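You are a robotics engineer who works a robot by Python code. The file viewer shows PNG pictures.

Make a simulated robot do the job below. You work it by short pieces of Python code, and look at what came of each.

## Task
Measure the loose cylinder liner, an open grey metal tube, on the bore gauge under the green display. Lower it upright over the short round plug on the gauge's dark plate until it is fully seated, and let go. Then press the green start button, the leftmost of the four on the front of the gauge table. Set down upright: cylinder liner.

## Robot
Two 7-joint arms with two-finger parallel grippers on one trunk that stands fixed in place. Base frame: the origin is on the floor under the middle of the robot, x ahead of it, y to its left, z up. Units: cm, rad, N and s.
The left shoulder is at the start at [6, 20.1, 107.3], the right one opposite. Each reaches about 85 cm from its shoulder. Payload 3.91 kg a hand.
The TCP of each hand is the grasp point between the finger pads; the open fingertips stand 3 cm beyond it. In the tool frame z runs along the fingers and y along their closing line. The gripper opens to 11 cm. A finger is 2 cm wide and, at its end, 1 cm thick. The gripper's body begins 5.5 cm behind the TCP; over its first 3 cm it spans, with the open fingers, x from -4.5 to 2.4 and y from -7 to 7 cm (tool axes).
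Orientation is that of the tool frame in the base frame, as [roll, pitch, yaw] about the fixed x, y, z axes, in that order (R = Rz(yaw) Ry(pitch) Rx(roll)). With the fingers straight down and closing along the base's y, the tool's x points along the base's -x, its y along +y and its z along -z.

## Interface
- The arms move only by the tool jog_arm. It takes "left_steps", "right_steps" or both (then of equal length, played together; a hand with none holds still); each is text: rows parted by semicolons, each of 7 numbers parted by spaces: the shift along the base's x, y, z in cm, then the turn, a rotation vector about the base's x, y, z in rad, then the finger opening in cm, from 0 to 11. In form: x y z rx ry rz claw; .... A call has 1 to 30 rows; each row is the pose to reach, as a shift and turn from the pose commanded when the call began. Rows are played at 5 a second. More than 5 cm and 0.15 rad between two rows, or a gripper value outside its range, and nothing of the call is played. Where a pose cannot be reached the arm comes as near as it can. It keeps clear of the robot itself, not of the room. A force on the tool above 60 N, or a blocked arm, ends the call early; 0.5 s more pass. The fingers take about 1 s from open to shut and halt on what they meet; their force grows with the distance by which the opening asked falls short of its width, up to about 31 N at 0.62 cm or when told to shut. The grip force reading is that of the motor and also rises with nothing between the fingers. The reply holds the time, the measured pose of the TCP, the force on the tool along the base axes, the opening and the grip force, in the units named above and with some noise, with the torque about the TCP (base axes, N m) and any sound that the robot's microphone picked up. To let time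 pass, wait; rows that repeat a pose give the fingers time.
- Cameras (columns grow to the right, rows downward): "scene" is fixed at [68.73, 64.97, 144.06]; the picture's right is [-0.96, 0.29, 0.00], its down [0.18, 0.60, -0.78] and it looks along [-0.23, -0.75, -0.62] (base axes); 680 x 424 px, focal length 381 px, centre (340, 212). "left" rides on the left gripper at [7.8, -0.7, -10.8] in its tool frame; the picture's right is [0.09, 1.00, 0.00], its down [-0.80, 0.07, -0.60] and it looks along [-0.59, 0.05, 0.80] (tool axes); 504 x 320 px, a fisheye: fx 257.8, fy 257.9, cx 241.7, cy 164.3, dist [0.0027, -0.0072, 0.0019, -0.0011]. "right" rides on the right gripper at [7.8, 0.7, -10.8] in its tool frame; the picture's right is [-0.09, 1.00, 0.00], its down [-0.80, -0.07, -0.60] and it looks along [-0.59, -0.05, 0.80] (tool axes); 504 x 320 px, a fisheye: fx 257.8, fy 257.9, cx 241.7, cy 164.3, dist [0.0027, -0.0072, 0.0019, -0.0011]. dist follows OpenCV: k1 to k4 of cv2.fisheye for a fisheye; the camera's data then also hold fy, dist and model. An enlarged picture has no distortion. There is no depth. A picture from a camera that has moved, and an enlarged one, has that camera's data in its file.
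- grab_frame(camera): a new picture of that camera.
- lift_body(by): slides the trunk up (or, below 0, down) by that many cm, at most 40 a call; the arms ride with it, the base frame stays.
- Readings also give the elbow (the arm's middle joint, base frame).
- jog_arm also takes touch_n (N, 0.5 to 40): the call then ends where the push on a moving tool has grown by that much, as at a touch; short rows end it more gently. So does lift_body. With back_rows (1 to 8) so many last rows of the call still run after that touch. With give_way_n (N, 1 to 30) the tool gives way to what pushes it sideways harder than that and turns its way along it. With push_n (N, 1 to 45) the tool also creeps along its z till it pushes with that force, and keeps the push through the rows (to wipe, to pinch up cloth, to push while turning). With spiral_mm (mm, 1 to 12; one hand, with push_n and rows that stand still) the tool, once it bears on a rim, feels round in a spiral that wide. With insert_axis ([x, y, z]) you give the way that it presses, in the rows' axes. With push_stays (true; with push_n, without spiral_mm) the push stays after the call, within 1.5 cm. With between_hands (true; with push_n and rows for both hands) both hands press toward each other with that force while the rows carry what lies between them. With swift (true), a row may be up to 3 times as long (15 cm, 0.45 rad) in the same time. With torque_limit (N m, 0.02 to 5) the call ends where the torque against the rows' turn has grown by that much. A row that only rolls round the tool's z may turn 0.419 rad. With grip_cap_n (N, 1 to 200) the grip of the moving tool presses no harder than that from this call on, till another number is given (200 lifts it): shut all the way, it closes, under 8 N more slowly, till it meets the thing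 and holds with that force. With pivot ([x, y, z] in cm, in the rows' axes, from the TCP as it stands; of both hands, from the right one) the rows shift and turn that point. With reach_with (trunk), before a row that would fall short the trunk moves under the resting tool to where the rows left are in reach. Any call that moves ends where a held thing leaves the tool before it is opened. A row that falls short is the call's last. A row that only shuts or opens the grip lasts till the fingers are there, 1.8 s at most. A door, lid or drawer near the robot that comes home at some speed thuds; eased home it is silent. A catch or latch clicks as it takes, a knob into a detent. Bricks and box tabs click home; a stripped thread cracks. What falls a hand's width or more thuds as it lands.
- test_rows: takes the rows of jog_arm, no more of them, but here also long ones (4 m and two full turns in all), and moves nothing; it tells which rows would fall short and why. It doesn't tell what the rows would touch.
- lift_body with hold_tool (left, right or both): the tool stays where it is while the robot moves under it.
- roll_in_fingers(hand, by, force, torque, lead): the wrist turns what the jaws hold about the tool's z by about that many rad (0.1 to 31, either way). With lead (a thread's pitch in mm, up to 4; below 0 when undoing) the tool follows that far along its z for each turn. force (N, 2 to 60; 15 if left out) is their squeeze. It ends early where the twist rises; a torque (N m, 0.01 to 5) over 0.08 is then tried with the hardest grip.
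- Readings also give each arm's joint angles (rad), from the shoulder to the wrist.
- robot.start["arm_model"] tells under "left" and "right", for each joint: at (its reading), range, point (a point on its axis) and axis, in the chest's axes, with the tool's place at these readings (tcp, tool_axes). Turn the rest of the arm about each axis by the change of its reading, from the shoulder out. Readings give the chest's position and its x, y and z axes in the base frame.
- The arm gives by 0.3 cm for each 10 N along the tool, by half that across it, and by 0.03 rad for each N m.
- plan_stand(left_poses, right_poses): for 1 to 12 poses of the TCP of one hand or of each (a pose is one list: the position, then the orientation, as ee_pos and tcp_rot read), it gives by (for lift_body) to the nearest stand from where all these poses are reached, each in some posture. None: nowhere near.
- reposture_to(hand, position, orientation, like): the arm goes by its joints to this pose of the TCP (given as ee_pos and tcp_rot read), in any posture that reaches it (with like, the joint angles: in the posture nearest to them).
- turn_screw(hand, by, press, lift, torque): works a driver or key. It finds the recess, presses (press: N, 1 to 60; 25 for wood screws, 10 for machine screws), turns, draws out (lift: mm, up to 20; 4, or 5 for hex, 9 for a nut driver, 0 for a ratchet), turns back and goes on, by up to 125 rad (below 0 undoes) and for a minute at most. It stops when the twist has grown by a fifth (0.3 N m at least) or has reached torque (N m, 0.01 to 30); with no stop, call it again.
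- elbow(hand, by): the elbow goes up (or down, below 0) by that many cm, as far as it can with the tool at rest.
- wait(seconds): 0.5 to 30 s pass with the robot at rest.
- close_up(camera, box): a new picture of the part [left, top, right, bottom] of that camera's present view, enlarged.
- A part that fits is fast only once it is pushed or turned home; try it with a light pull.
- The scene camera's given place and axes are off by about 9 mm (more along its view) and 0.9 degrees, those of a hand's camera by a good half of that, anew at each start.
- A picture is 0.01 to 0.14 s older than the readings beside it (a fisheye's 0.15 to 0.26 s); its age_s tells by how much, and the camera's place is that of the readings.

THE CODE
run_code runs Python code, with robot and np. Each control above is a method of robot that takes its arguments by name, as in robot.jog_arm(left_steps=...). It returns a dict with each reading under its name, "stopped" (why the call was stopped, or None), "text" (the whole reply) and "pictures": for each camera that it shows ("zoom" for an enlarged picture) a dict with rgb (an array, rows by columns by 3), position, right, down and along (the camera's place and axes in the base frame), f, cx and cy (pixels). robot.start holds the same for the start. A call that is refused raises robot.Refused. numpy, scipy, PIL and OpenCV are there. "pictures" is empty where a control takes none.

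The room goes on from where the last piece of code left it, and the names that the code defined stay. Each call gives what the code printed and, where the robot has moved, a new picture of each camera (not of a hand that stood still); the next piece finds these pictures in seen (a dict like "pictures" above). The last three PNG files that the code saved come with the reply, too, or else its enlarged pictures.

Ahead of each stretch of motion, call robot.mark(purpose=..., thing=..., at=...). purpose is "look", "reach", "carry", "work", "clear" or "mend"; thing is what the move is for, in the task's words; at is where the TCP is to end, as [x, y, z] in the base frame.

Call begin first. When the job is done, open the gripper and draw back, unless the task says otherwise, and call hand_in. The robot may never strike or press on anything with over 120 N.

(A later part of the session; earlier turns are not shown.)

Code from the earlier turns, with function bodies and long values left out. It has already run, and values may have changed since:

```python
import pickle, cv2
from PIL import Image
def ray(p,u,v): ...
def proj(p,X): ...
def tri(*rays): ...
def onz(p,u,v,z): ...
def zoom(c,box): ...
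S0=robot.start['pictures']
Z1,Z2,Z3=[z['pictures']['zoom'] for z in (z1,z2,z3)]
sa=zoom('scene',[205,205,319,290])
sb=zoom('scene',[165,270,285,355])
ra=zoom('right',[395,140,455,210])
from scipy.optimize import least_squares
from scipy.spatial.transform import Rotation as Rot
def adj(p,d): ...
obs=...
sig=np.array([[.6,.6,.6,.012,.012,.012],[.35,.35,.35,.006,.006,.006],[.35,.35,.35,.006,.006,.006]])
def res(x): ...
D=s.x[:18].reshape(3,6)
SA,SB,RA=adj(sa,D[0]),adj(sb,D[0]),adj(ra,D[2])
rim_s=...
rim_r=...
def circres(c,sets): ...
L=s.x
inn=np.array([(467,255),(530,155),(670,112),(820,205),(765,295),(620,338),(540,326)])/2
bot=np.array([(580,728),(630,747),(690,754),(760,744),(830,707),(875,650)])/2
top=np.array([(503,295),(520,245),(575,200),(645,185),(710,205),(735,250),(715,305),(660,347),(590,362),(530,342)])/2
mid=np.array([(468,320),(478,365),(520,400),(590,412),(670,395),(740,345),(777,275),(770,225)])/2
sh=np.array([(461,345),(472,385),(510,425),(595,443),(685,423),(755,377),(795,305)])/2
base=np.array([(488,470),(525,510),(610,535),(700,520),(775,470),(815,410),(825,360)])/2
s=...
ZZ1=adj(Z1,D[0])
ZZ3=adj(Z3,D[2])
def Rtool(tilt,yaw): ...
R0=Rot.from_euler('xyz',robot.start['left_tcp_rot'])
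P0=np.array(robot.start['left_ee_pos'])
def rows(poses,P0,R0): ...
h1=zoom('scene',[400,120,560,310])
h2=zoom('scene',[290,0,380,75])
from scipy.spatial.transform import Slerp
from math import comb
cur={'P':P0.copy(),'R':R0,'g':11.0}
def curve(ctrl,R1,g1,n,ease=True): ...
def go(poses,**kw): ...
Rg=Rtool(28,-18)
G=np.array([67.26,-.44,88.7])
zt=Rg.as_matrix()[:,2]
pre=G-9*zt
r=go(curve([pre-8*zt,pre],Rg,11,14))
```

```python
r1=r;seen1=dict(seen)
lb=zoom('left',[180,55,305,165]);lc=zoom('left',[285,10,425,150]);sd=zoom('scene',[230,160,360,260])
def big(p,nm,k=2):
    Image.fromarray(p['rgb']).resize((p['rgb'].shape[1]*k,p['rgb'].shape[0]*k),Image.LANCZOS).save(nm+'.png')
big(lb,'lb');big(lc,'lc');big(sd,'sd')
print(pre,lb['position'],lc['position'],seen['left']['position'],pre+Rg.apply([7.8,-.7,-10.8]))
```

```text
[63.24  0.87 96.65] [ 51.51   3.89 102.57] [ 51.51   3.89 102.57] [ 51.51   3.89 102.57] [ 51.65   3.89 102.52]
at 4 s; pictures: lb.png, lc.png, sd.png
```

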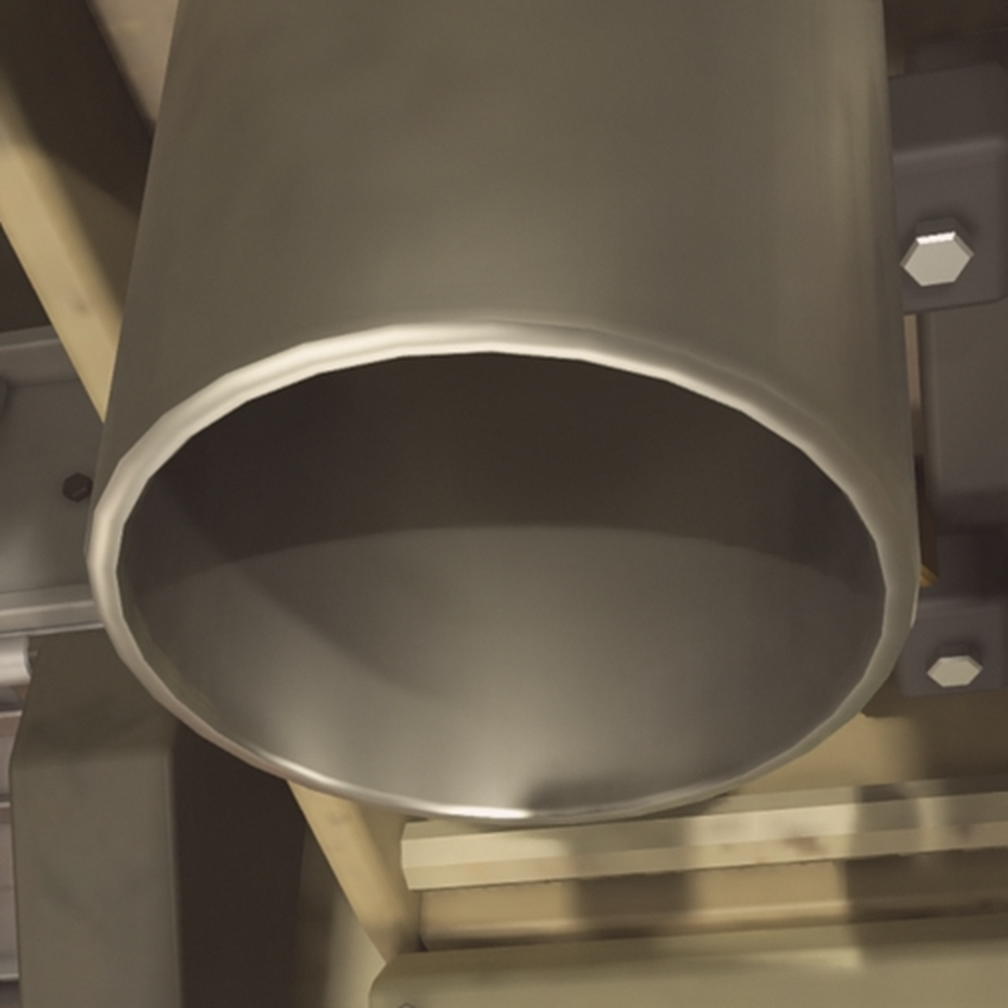

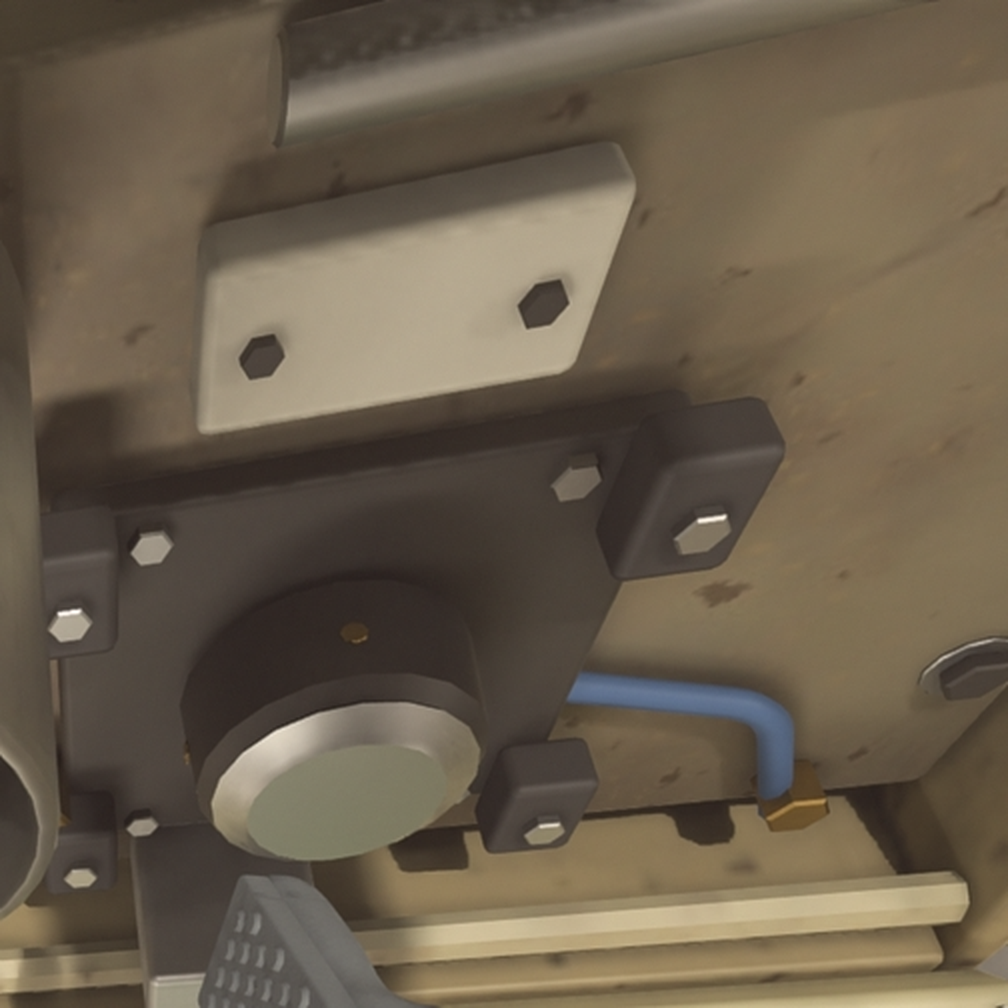

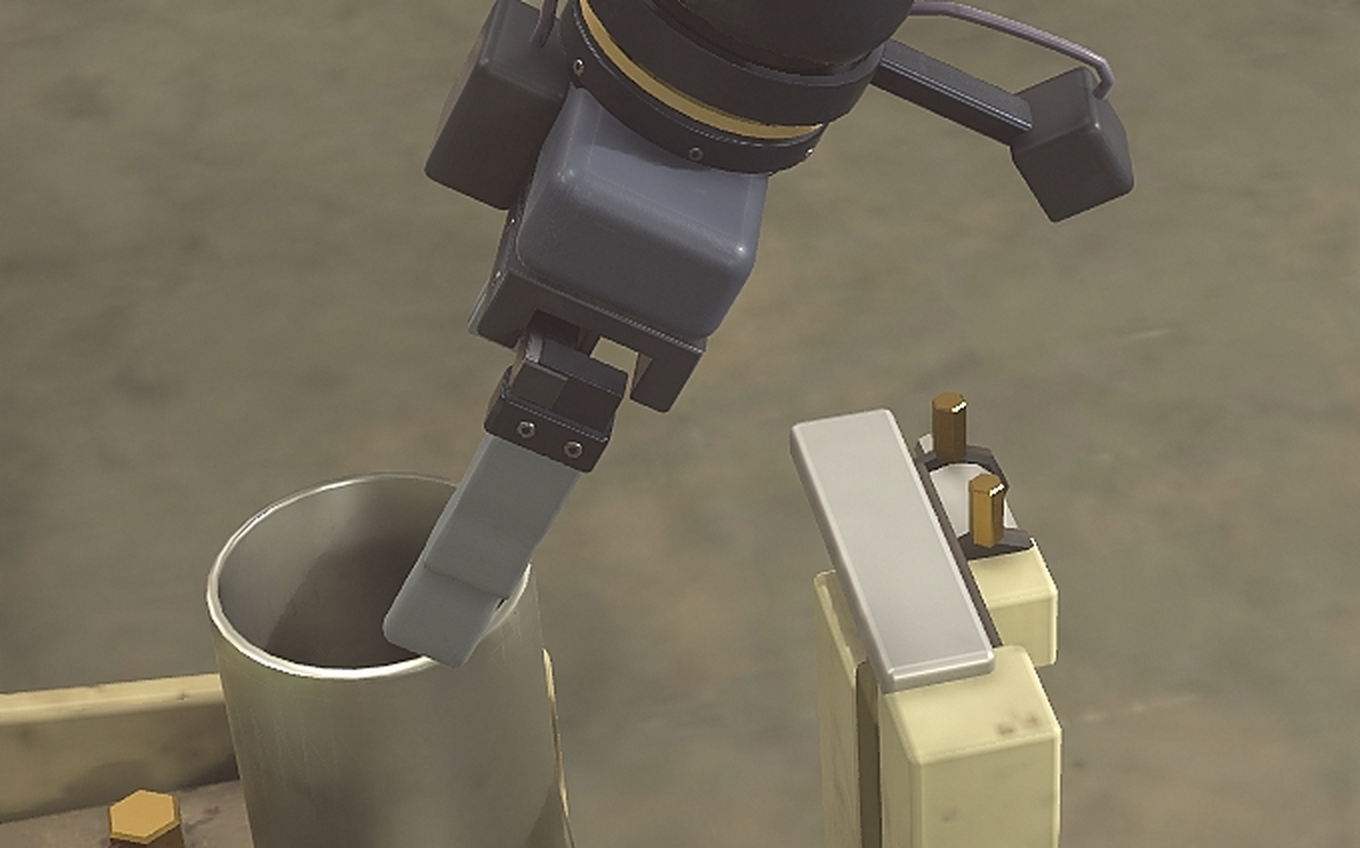

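```python
def adjc(p,d,e=np.zeros(6)):
    M=np.stack([p['right'],p['down'],p['along']],1)
    return adj(p,np.r_[M@d[:3],M@d[3:]]+e)
obs2={k:list(v) for k,v in obs.items()}
def add(n,c,p,u,v): obs2.setdefault(n,[]).append((c,p,u/2,v/2))
add('wbL',3,lc,545,307);add('wbR',3,lc,262,360);add('cbFL',3,lc,704,536);add('pbFL',3,lc,577,483);add('cbBL',3,lc,546,833)
add('cbFR',3,lc,70,627);add('cbFR',0,sb,859,65);add('cbFR',3,lb,938,263)
add('cbBR',3,lc,80,878);add('cbBR',0,sb,378,163);add('cbBR',3,lb,955,672)
add('pbFR',3,lc,151,549);add('pbFR',0,sb,889,182);add('pbBR',3,lc,142,826);add('pbBR',0,sb,388,288)
rim_l=np.array([(87,560),(115,465),(200,392),(300,345),(480,320),(650,348),(790,412),(880,490),(919,590),(895,668),(820,745),(700,800),(520,825),(380,808),(250,765),(150,692),(105,625)])/2
top_l=np.array([(247,820),(265,785),(310,757),(370,744),(420,752),(447,780),(435,815),(390,845),(330,859),(275,850)])/2
mid_l=np.array([(211,805),(228,760),(280,721),(370,701),(440,712),(478,750)])/2
names=list(obs2)
X0=np.array([tri(*[ray(p,u,v) for c,p,u,v in obs2[n]])[0] for n in names])
sigE=np.array([.08,.08,.08,.002,.002,.002])
def cams(x):
    Dd=x[:18].reshape(3,6);E=x[18:30].reshape(2,6)
    return {0:lambda p:adjc(p,Dd[0]),1:lambda p:adjc(p,Dd[1],E[0]),2:lambda p:adjc(p,Dd[2]),3:lambda p:adjc(p,Dd[1],E[1])}
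def res2(x):
    C=cams(x);r=list((x[:18].reshape(3,6)/sig).ravel())+list((x[18:30].reshape(2,6)/sigE).ravel())
    Lc=x[30:34];T=x[34:38];X=x[38:].reshape(-1,3)
    for n,P in zip(names,X):
        for c,p,u,v in obs2[n]: r+=list((proj(C[c](p),P)[0]-[u,v])/1.2)
    r+=list(circres(Lc,[(C[0](sa),rim_s),(C[2](ra),rim_r),(C[3](lb),rim_l)])/.08)
    r+=list(circres(T,[(C[0](sb),top),(C[3](lc),top_l)])/.06)
    d=dict(zip(names,X))
    zs=np.array([d[k][2] for k in('cbFL','cbFR','cbBL','cbBR')]);r+=list((zs-zs.mean())/.02)
    r+=[(d['green'][2]-d['index'][2])/.05]
    return np.array(r)
s2=least_squares(res2,np.r_[np.zeros(30),L,77.25,10.43,84.4,2.25,X0.ravel()])
x=s2.x;print(s2.cost,np.round(x[:30],4).tolist());print('liner',x[30:34],'plug top',x[34:38])
for n,P in zip(names,x[38:].reshape(-1,3)):print(n,P)
C=cams(x)
print('mid',least_squares(circres,[77,10,84,3],args=([(C[0](sb),mid),(C[3](lc),mid_l)],)).x)
Pm=np.array(r1['left_ee_pos']);Rm=Rot.from_euler('xyz',r1['left_tcp_rot'])
lf=zoom('left',[110,90,380,200])
for nm,p,c in(('o1',lf,3),('o2',sd,0)):
    im=np.array(Image.fromarray(p['rgb']).resize((p['rgb'].shape[1]*2,p['rgb'].shape[0]*2),Image.LANCZOS))
    for a in(-1,1):
        for b in(-6.5,-5.5,5.5,6.5):
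            u,v=proj(C[c](p),Pm+Rm.apply([a,b,3]))[0]*2;cv2.circle(im,(int(u),int(v)),3,(255,0,0),-1)
    Image.fromarray(im).save(nm+'.png')
```

```text
19.676670659639967 [-0.0418, -0.3507, 0.0195, 0.0117, 0.0028, -0.0077, 0.0582, 0.1109, 0.5309, 0.0073, 0.001, -0.0033, 0.1919, -0.1685, 0.0461, -0.0029, 0.0012, 0.0017, -0.0278, 0.0146, -0.0299, 0.0005, 0.0011, 0.0, 0.033, -0.0209, 0.0324, -0.0009, -0.0, -0.0]
liner [67.26 -0.31 91.14  4.06] plug top [77.25 10.56 84.14  2.24]
hexFL [65.67 27.02 79.28]
wbL [67.71 12.93 80.56]
wbR [67.71  8.1  80.61]
cbFL [72.21 16.74 82.11]
pbFL [71.97 14.78 80.37]
cbBL [82.24 16.78 82.11]
green [58.53 26.57 66.51]
check [58.48 21.58 66.53]
index [58.5  16.54 66.51]
bar1 [61.24 28.03 77.22]
bar2 [63.65 27.98 79.48]
post1 [55.09 -5.98 89.06]
post2 [52.2  -6.15 88.85]
post3 [55.1   5.06 89.37]
cbFR [72.27  4.33 82.11]
cbBR [82.31  4.32 82.11]
pbFR [72.06  6.21 80.29]
pbBR [82.49  6.23 80.32]
mid [77.29 10.47 83.5   3.02]
at 4 s; pictures: o1.png, o2.png
```

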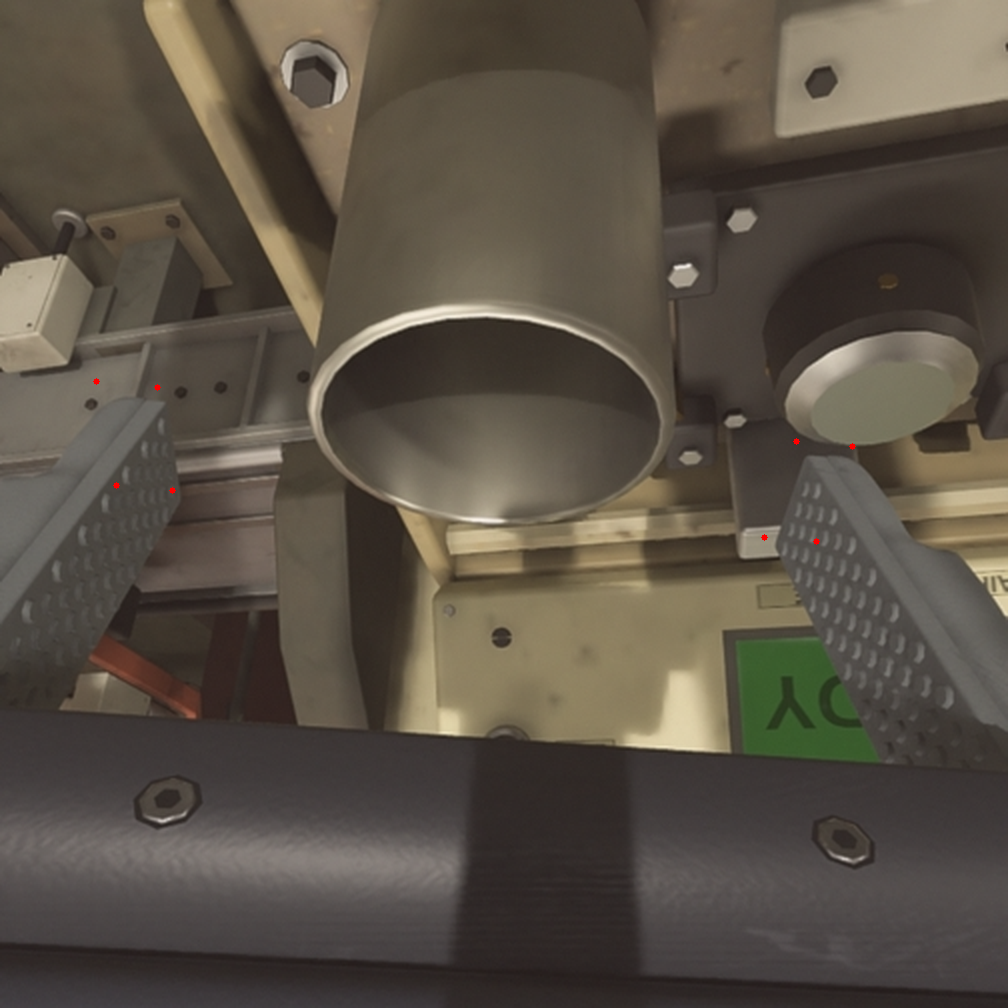

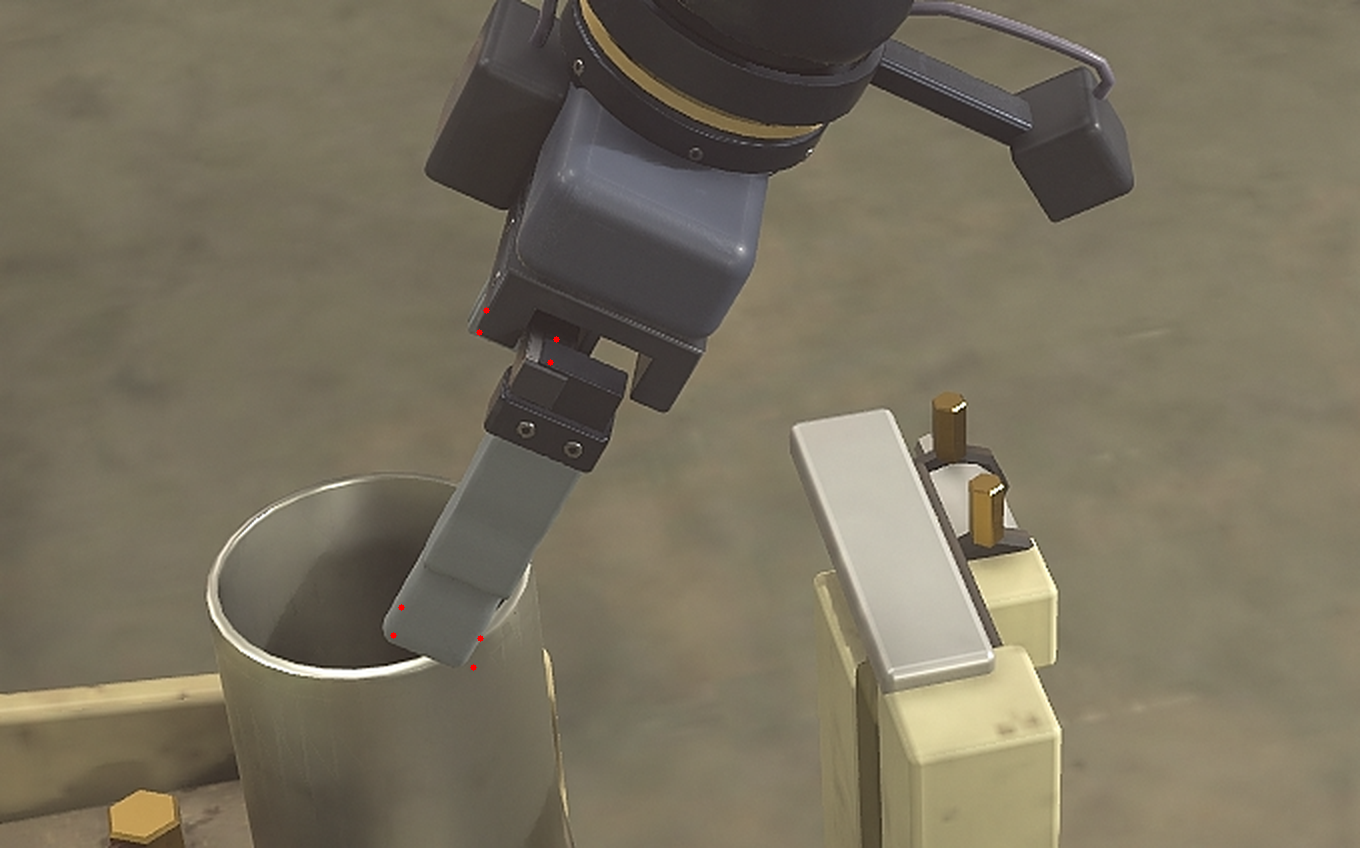

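```python
LIN=x[30:34].copy();PLUG=np.array([77.26,10.52,84.14])
G=np.array([67.26,-.32,88.35])
robot.mark(purpose='reach',thing='cylinder liner',at=G.tolist())
r2=go(curve([G],Rg,11,7)+[(G,Rg,0)])
se=zoom('scene',[215,175,365,290])
```

```text
time: 7.1
left_ee_pos: [67.11, -0.29, 88.47]
left_tcp_rot: [-3.14, 0.486, 2.827]
left_ft_force: [-1.4, -1.1, -0.8]
left_torque: [0.11, -0.1, -0.01]
left_gripper_width: 8.25
left_grasp_force: 30.9
left_joint angles: [-0.293, 1.141, 0.014, 1.147, -0.63, 0.534, 0.394]
left_elbow: [35.55, 16.82, 123.32]
left joints allow a turn about the tool's z of: [3.665, -3.491]
trunk travel left (down, up): [-51.7, 7.3]
chest position: [0.32, -0.07, 107.2]
chest axes: [[1.0, 0.0, -0.002], [0.0, 1.0, 0.0009], [0.002, -0.0009, 1.0]]
stopped None
at 7 s; pictures: scene, left, 025_zoom.png
```

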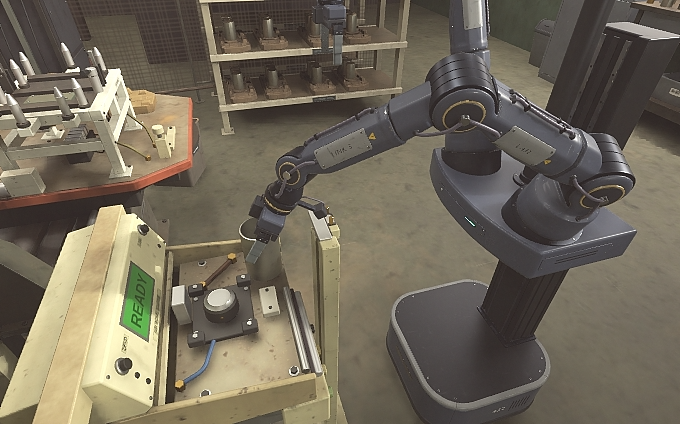

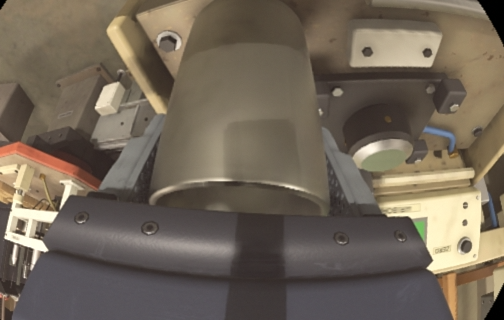

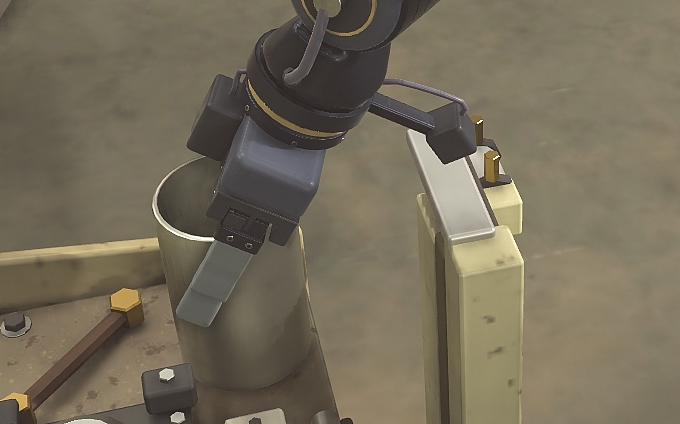

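```python
seen2=dict(seen)
H=np.array([PLUG[0],PLUG[1],95.3])
ps=curve([G+[0,0,9],G+[0,0,10],[73,6,97.5],H],Rg,0,13)
ps=[(p,R,0) for p,R,g in ps]
print(np.array([p for p,_,_ in ps]))
t=robot.test_rows(left_steps=rows(ps,cur['P'],cur['R']))['text'];print(t)
if 'every row' in t:
    robot.mark(purpose='carry',thing='cylinder liner',at=[PLUG[0],PLUG[1],89.6])
    r3=go(ps)
    sf=zoom('scene',[160,215,290,330]);ld=zoom('left',[140,0,350,150]);big(sf,'sf');big(ld,'ld')
```

```text
[[67.26 -0.32 89.01]
 [67.26 -0.32 90.14]
 [67.29 -0.29 91.7 ]
 [67.4  -0.17 93.61]
 [67.86  0.34 95.67]
 [69.13  1.73 97.  ]
 [70.75  3.49 97.25]
 [72.34  5.22 97.05]
 [73.8   6.81 96.68]
 [75.07  8.18 96.26]
 [76.09  9.27 95.85]
 [76.83 10.06 95.51]
 [77.26 10.52 95.3 ]]
every row is in reach
time: 10.2
left_ee_pos: [77.09, 10.78, 95.22]
left_tcp_rot: [3.142, 0.485, 2.827]
left_ft_force: [-0.2, -0.8, -7.9]
left_torque: [-0.01, 0.0, 0.01]
left_gripper_width: 8.25
left_grasp_force: 31.5
left_joint angles: [-0.084, 1.241, 0.185, 0.571, -0.492, 0.929, -0.075]
left_elbow: [37.84, 21.3, 118.41]
left joints allow a turn about the tool's z of: [2.967, -3.316]
trunk travel left (down, up): [-51.7, 7.3]
chest position: [0.3, -0.05, 107.22]
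chest axes: [[1.0, 0.0, -0.0031], [0.0, 1.0, 0.0005], [0.0031, -0.0005, 1.0]]
stopped None
at 10 s; pictures: scene, left, sf.png, ld.png
```

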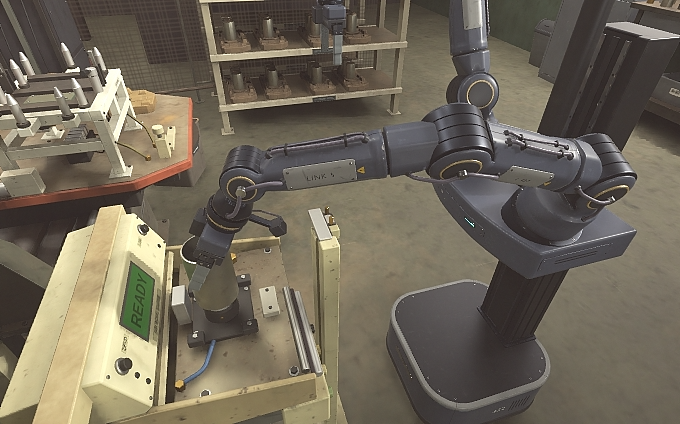

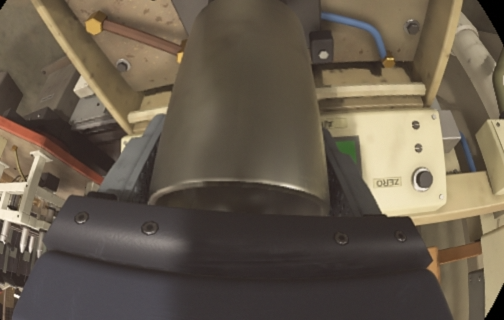

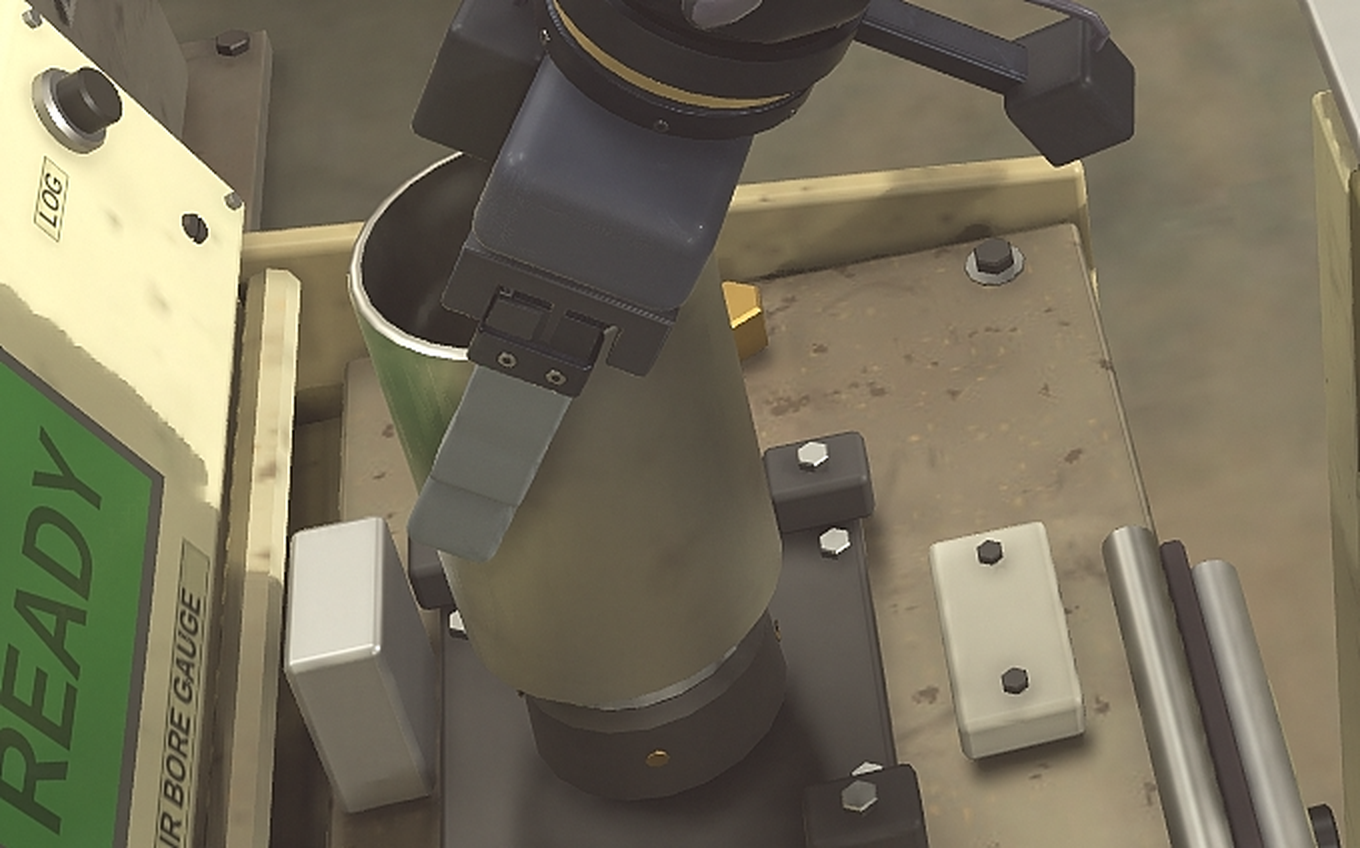

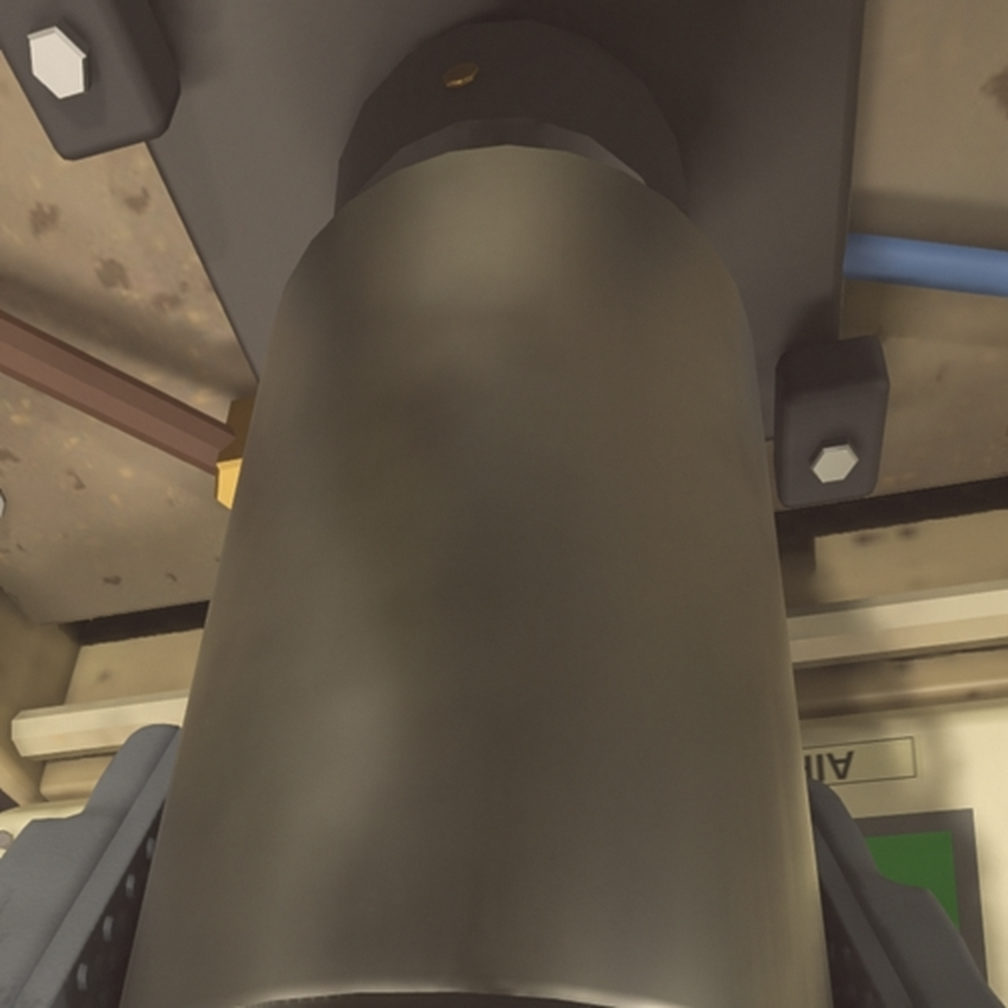

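```python
Dd=x[:18].reshape(3,6);PT=dict(zip(names,x[38:].reshape(-1,3)))
SF=C[0](sf);LD=adjc(ld,Dd[1])
print(proj(LD,PT['cbFR'])*2,(56,64),proj(LD,PT['cbBL'])*2,(836,464))
def rr(e):
    q=adjc(ld,Dd[1],e);return np.r_[e/(sigE*2),(proj(q,PT['cbFR'])[0]-[28,32]),(proj(q,PT['cbBL'])[0]-[418,232])]
e=least_squares(rr,np.zeros(6)).x;print(np.round(e,4).tolist());LD=adjc(ld,Dd[1],e)
b_s=np.array([(478,655),(520,690),(560,704),(605,710),(660,690),(715,660),(760,618),(780,575)])/2
b_l=np.array([(283,295),(312,240),(365,190),(430,157),(505,145),(580,155),(645,183),(700,230),(738,287)])/2
s=least_squares(circres,[77,10,85,4],args=([(SF,b_s),(LD,b_l)],));print('bottom',s.x,s.fun)
t_s=np.array([(460,152),(400,188),(362,232),(349,278),(365,320),(410,350),(462,361)])/2
s=least_squares(lambda c:circres(np.r_[c,s.x[2]+12.4,4.06],[(SF,t_s)]),[77,10]);print('top',s.x,s.fun)
p_l=np.array([(340,160),(362,103),(405,55),(460,25),(520,19),(580,35),(635,75),(672,130)])/2
s=least_squares(circres,[77,10,80,3.5],args=([(C[0](sb),base),(LD,p_l)],));print('plug base',s.x,s.fun)
```

```text
[[66.88 82.25]] (56, 64) [[836.16 472.85]] (836, 464)
[0.2031, 0.0124, -0.0256, -0.0002, -0.0019, 0.001]
bottom [77.32 10.71 85.36  4.06] [-0.03 -0.06  0.01  0.18 -0.06 -0.08  0.01  0.05  0.02  0.02 -0.01 -0.01
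 -0.02 -0.02 -0.02 -0.01  0.03]
top [77.29 10.67] [ 0.   -0.   -0.01  0.01  0.01 -0.   -0.  ]
plug base [77.29 10.52 80.17  3.42] [ 0.02 -0.03 -0.02  0.05  0.01 -0.    0.04 -0.01  0.01 -0.01 -0.01 -0.03
 -0.03 -0.02  0.01]
at 10 s; pictures: none, as the robot has not moved
```

```python
xy=np.array([77.23,10.36])
ps=[(np.r_[xy,z],Rg,0) for z in(94.6,93.8,93,92.2,91.4,90.8,90.4,90.1,89.9,89.7,89.55,89.4)]
robot.mark(purpose='carry',thing='cylinder liner',at=[xy[0],xy[1],89.9])
r4=go(ps,touch_n=10)
sg=zoom('scene',[160,230,290,345]);le=zoom('left',[140,0,350,150]);big(sg,'sg');big(le,'le')
```

```text
time: 13.4
left_ee_pos: [77.14, 10.41, 89.7]
left_tcp_rot: [3.142, 0.486, 2.827]
left_ft_force: [0.4, -0.2, -3.0]
left_torque: [-0.06, 0.06, -0.04]
left_gripper_width: 8.25
left_grasp_force: 31.1
left_joint angles: [-0.056, 1.312, 0.168, 0.6, -0.496, 0.822, -0.068]
left_elbow: [38.37, 21.18, 115.95]
left joints allow a turn about the tool's z of: [2.967, -3.316]
trunk travel left (down, up): [-51.7, 7.3]
chest position: [0.26, -0.06, 107.23]
chest axes: [[1.0, 0.0, -0.0028], [0.0, 1.0, 0.0006], [0.0028, -0.0006, 1.0]]
stopped None
at 13 s; pictures: scene, left, sg.png, le.png
```

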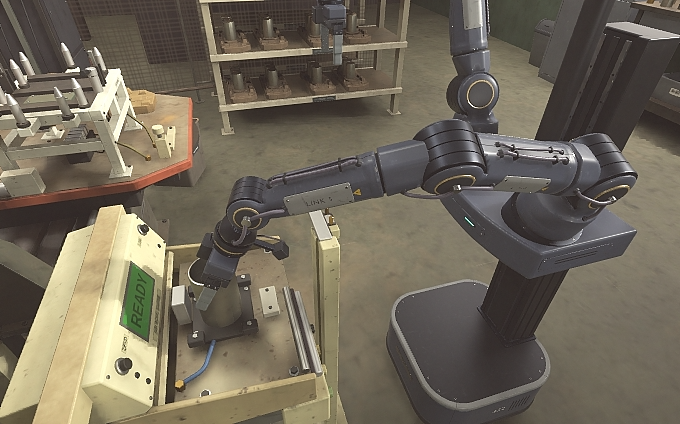

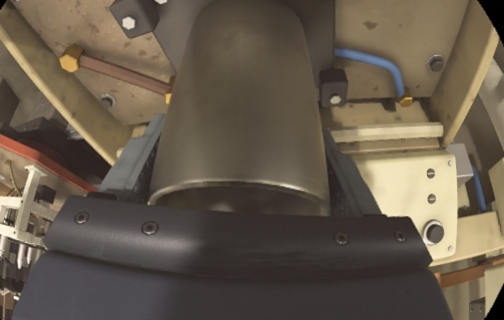

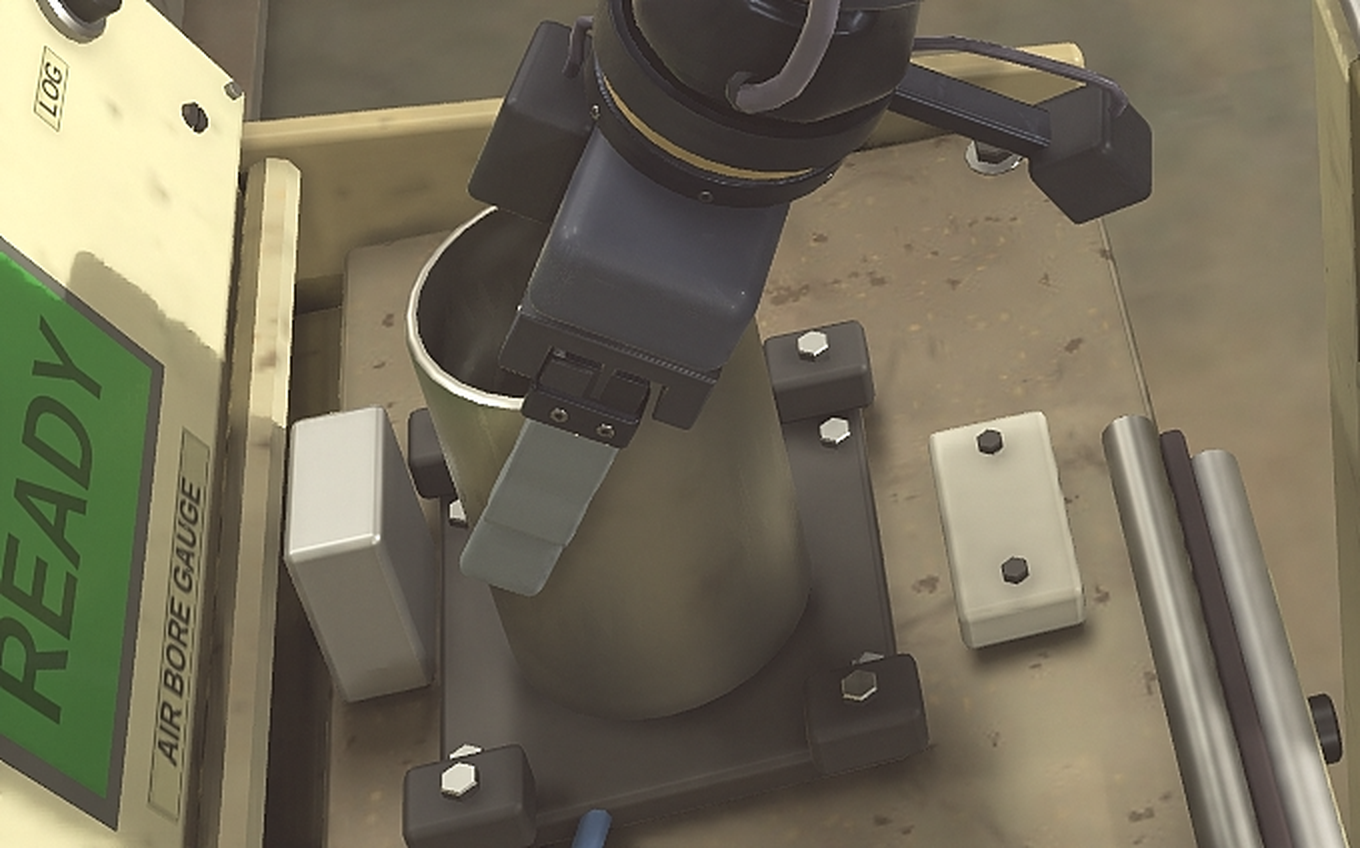

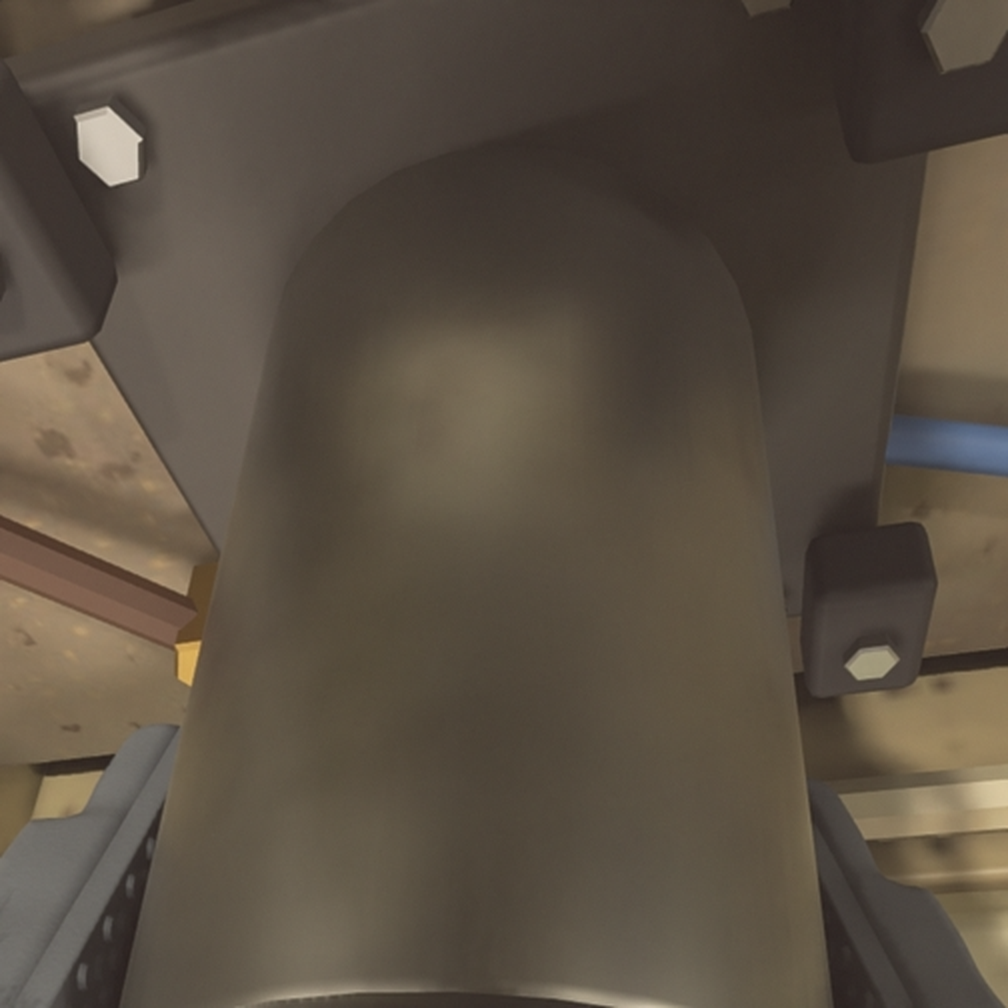

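```python
SG=C[0](sg)
b_s=np.array([(520,665),(560,700),(635,719),(700,707),(750,680),(790,640),(808,605)])/2
s=least_squares(lambda c:circres(np.r_[c[0],10.52,c[1],4.06],[(SG,b_s)]),[77,80]);print('bottom x,z',s.x,s.fun)
if abs(s.x[1]-80.15)<0.35:
    back=cur['P']-10.5*zt
    robot.mark(purpose='clear',thing='cylinder liner',at=back.tolist())
    p0=cur['P'].copy();cur['g']=11
    r5=go([(p0,Rg,11)]+curve([back],Rg,11,6))
    BT=np.array([58.5,26.57,66.5])
    for t in(45,55,65):
        Rb=Rtool(t,0);tcp=BT-Rb.apply([-1,0,3]);prb=tcp-[4,0,0]
        ps=curve([[62,20,104],[48,27,98],[48,26.57,76],prb],Rb,0,20)
        print(t,prb,robot.test_rows(left_steps=rows(ps+[(tcp+[.6,0,0],Rb,0)],cur['P'],cur['R']))['text'])
    print(np.array([p for p,_,_ in ps]))
```

```text
bottom x,z [77.23 79.77] [ 0.07 -0.06 -0.01  0.02  0.01  0.   -0.  ]
at 13 s; pictures: none, as the robot has not moved
```

```python
back=cur['P']-10.5*zt
robot.mark(purpose='clear',thing='cylinder liner',at=back.tolist())
p0=cur['P'].copy();cur['g']=11
r5=go([(p0,Rg,11)]+curve([back],Rg,11,6))
BT=np.array([58.5,26.57,66.5])
for t in(45,55,65):
    Rb=Rtool(t,0);tcp=BT-Rb.apply([-1,0,3]);prb=tcp-[4,0,0]
    ps=curve([[62,20,104],[48,27,98],[48,26.57,76],prb],Rb,0,20)
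    print(t,prb,robot.test_rows(left_steps=rows(ps+[(tcp+[.6,0,0],Rb,0)],cur['P'],cur['R']))['text'])
print(np.array([p for p,_,_ in ps]))
sh_=zoom('scene',[160,230,290,345])
```

```text
time: 16.5
left_ee_pos: [72.31, 12.03, 98.58]
left_tcp_rot: [3.142, 0.486, 2.827]
left_ft_force: [-0.3, 0.0, 0.2]
left_torque: [-0.03, -0.03, -0.01]
left_gripper_width: 10.94
left_grasp_force: 0.0
left_joint angles: [-0.077, 1.0, 0.148, 0.937, -0.489, 0.815, 0.0]
left_elbow: [34.3, 24.5, 125.16]
left joints allow a turn about the tool's z of: [3.142, -3.491]
trunk travel left (down, up): [-51.7, 7.3]
chest position: [0.26, -0.07, 107.31]
chest axes: [[1.0, 0.0, -0.0021], [0.0, 1.0, 0.0005], [0.0021, -0.0005, 1.0]]
stopped None
45 [51.67 26.57 67.91] every row is in reach
55 [51.47 26.57 67.4 ] every row is in reach
65 [51.36 26.57 66.86] every row is in reach
[[ 71.88  12.39  98.99]
 [ 70.83  13.16  99.41]
 [ 69.39  14.2   99.85]
 [ 67.56  15.46 100.2 ]
 [ 65.36  16.92 100.28]
 [ 62.86  18.51  99.93]
 [ 60.2   20.14  98.98]
 [ 57.57  21.7   97.31]
 [ 55.18  23.07  94.95]
 [ 53.2   24.19  92.02]
 [ 51.7   25.05  88.74]
 [ 50.67  25.66  85.31]
 [ 50.06  26.07  81.9 ]
 [ 49.79  26.33  78.66]
 [ 49.8   26.47  75.68]
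 [ 49.99  26.54  73.04]
 [ 50.32  26.57  70.81]
 [ 50.7   26.57  69.02]
 [ 51.07  26.57  67.71]
 [ 51.36  26.57  66.86]]
at 16 s; pictures: scene, left, 040_zoom.png
```

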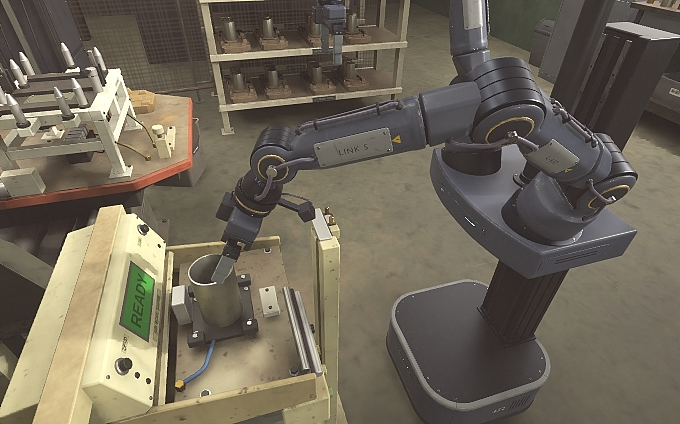

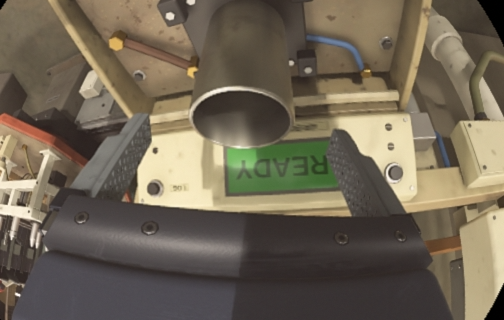

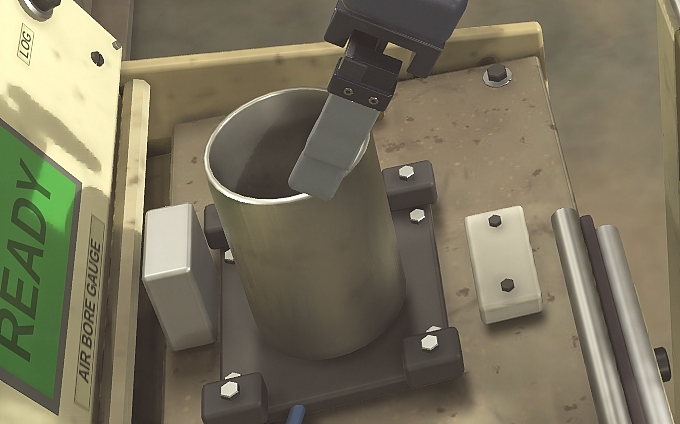

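```python
Rb=Rtool(55,0);tcp=BT-Rb.apply([-1,0,3]);prb=tcp-[3.5,0,0]
robot.mark(purpose='reach',thing='green start button',at=prb.tolist())
r6=go(curve([[62,20,104],[48,27,98],[48,26.57,76],prb],Rb,0,20))
si=zoom('scene',[280,320,420,424]);lg=zoom('left',[150,50,330,190]);big(si,'si');big(lg,'lg')
```

```text
time: 21.4
left_ee_pos: [51.8, 26.67, 67.43]
left_tcp_rot: [3.137, 0.959, 3.138]
left_ft_force: [0.6, -0.6, 0.0]
left_torque: [-0.03, 0.0, -0.02]
left_gripper_width: 0.02
left_grasp_force: 24.1
left_joint angles: [0.068, 1.459, -0.466, 1.787, -0.175, -1.11, 0.108]
left_elbow: [39.63, 23.68, 110.18]
left joints allow a turn about the tool's z of: [4.014, -5.236]
trunk travel left (down, up): [-51.7, 7.3]
chest position: [0.23, -0.06, 107.34]
chest axes: [[1.0, 0.0, -0.0019], [0.0, 1.0, 0.0004], [0.0019, -0.0004, 1.0]]
stopped None
at 21 s; pictures: scene, left, si.png, lg.png
```

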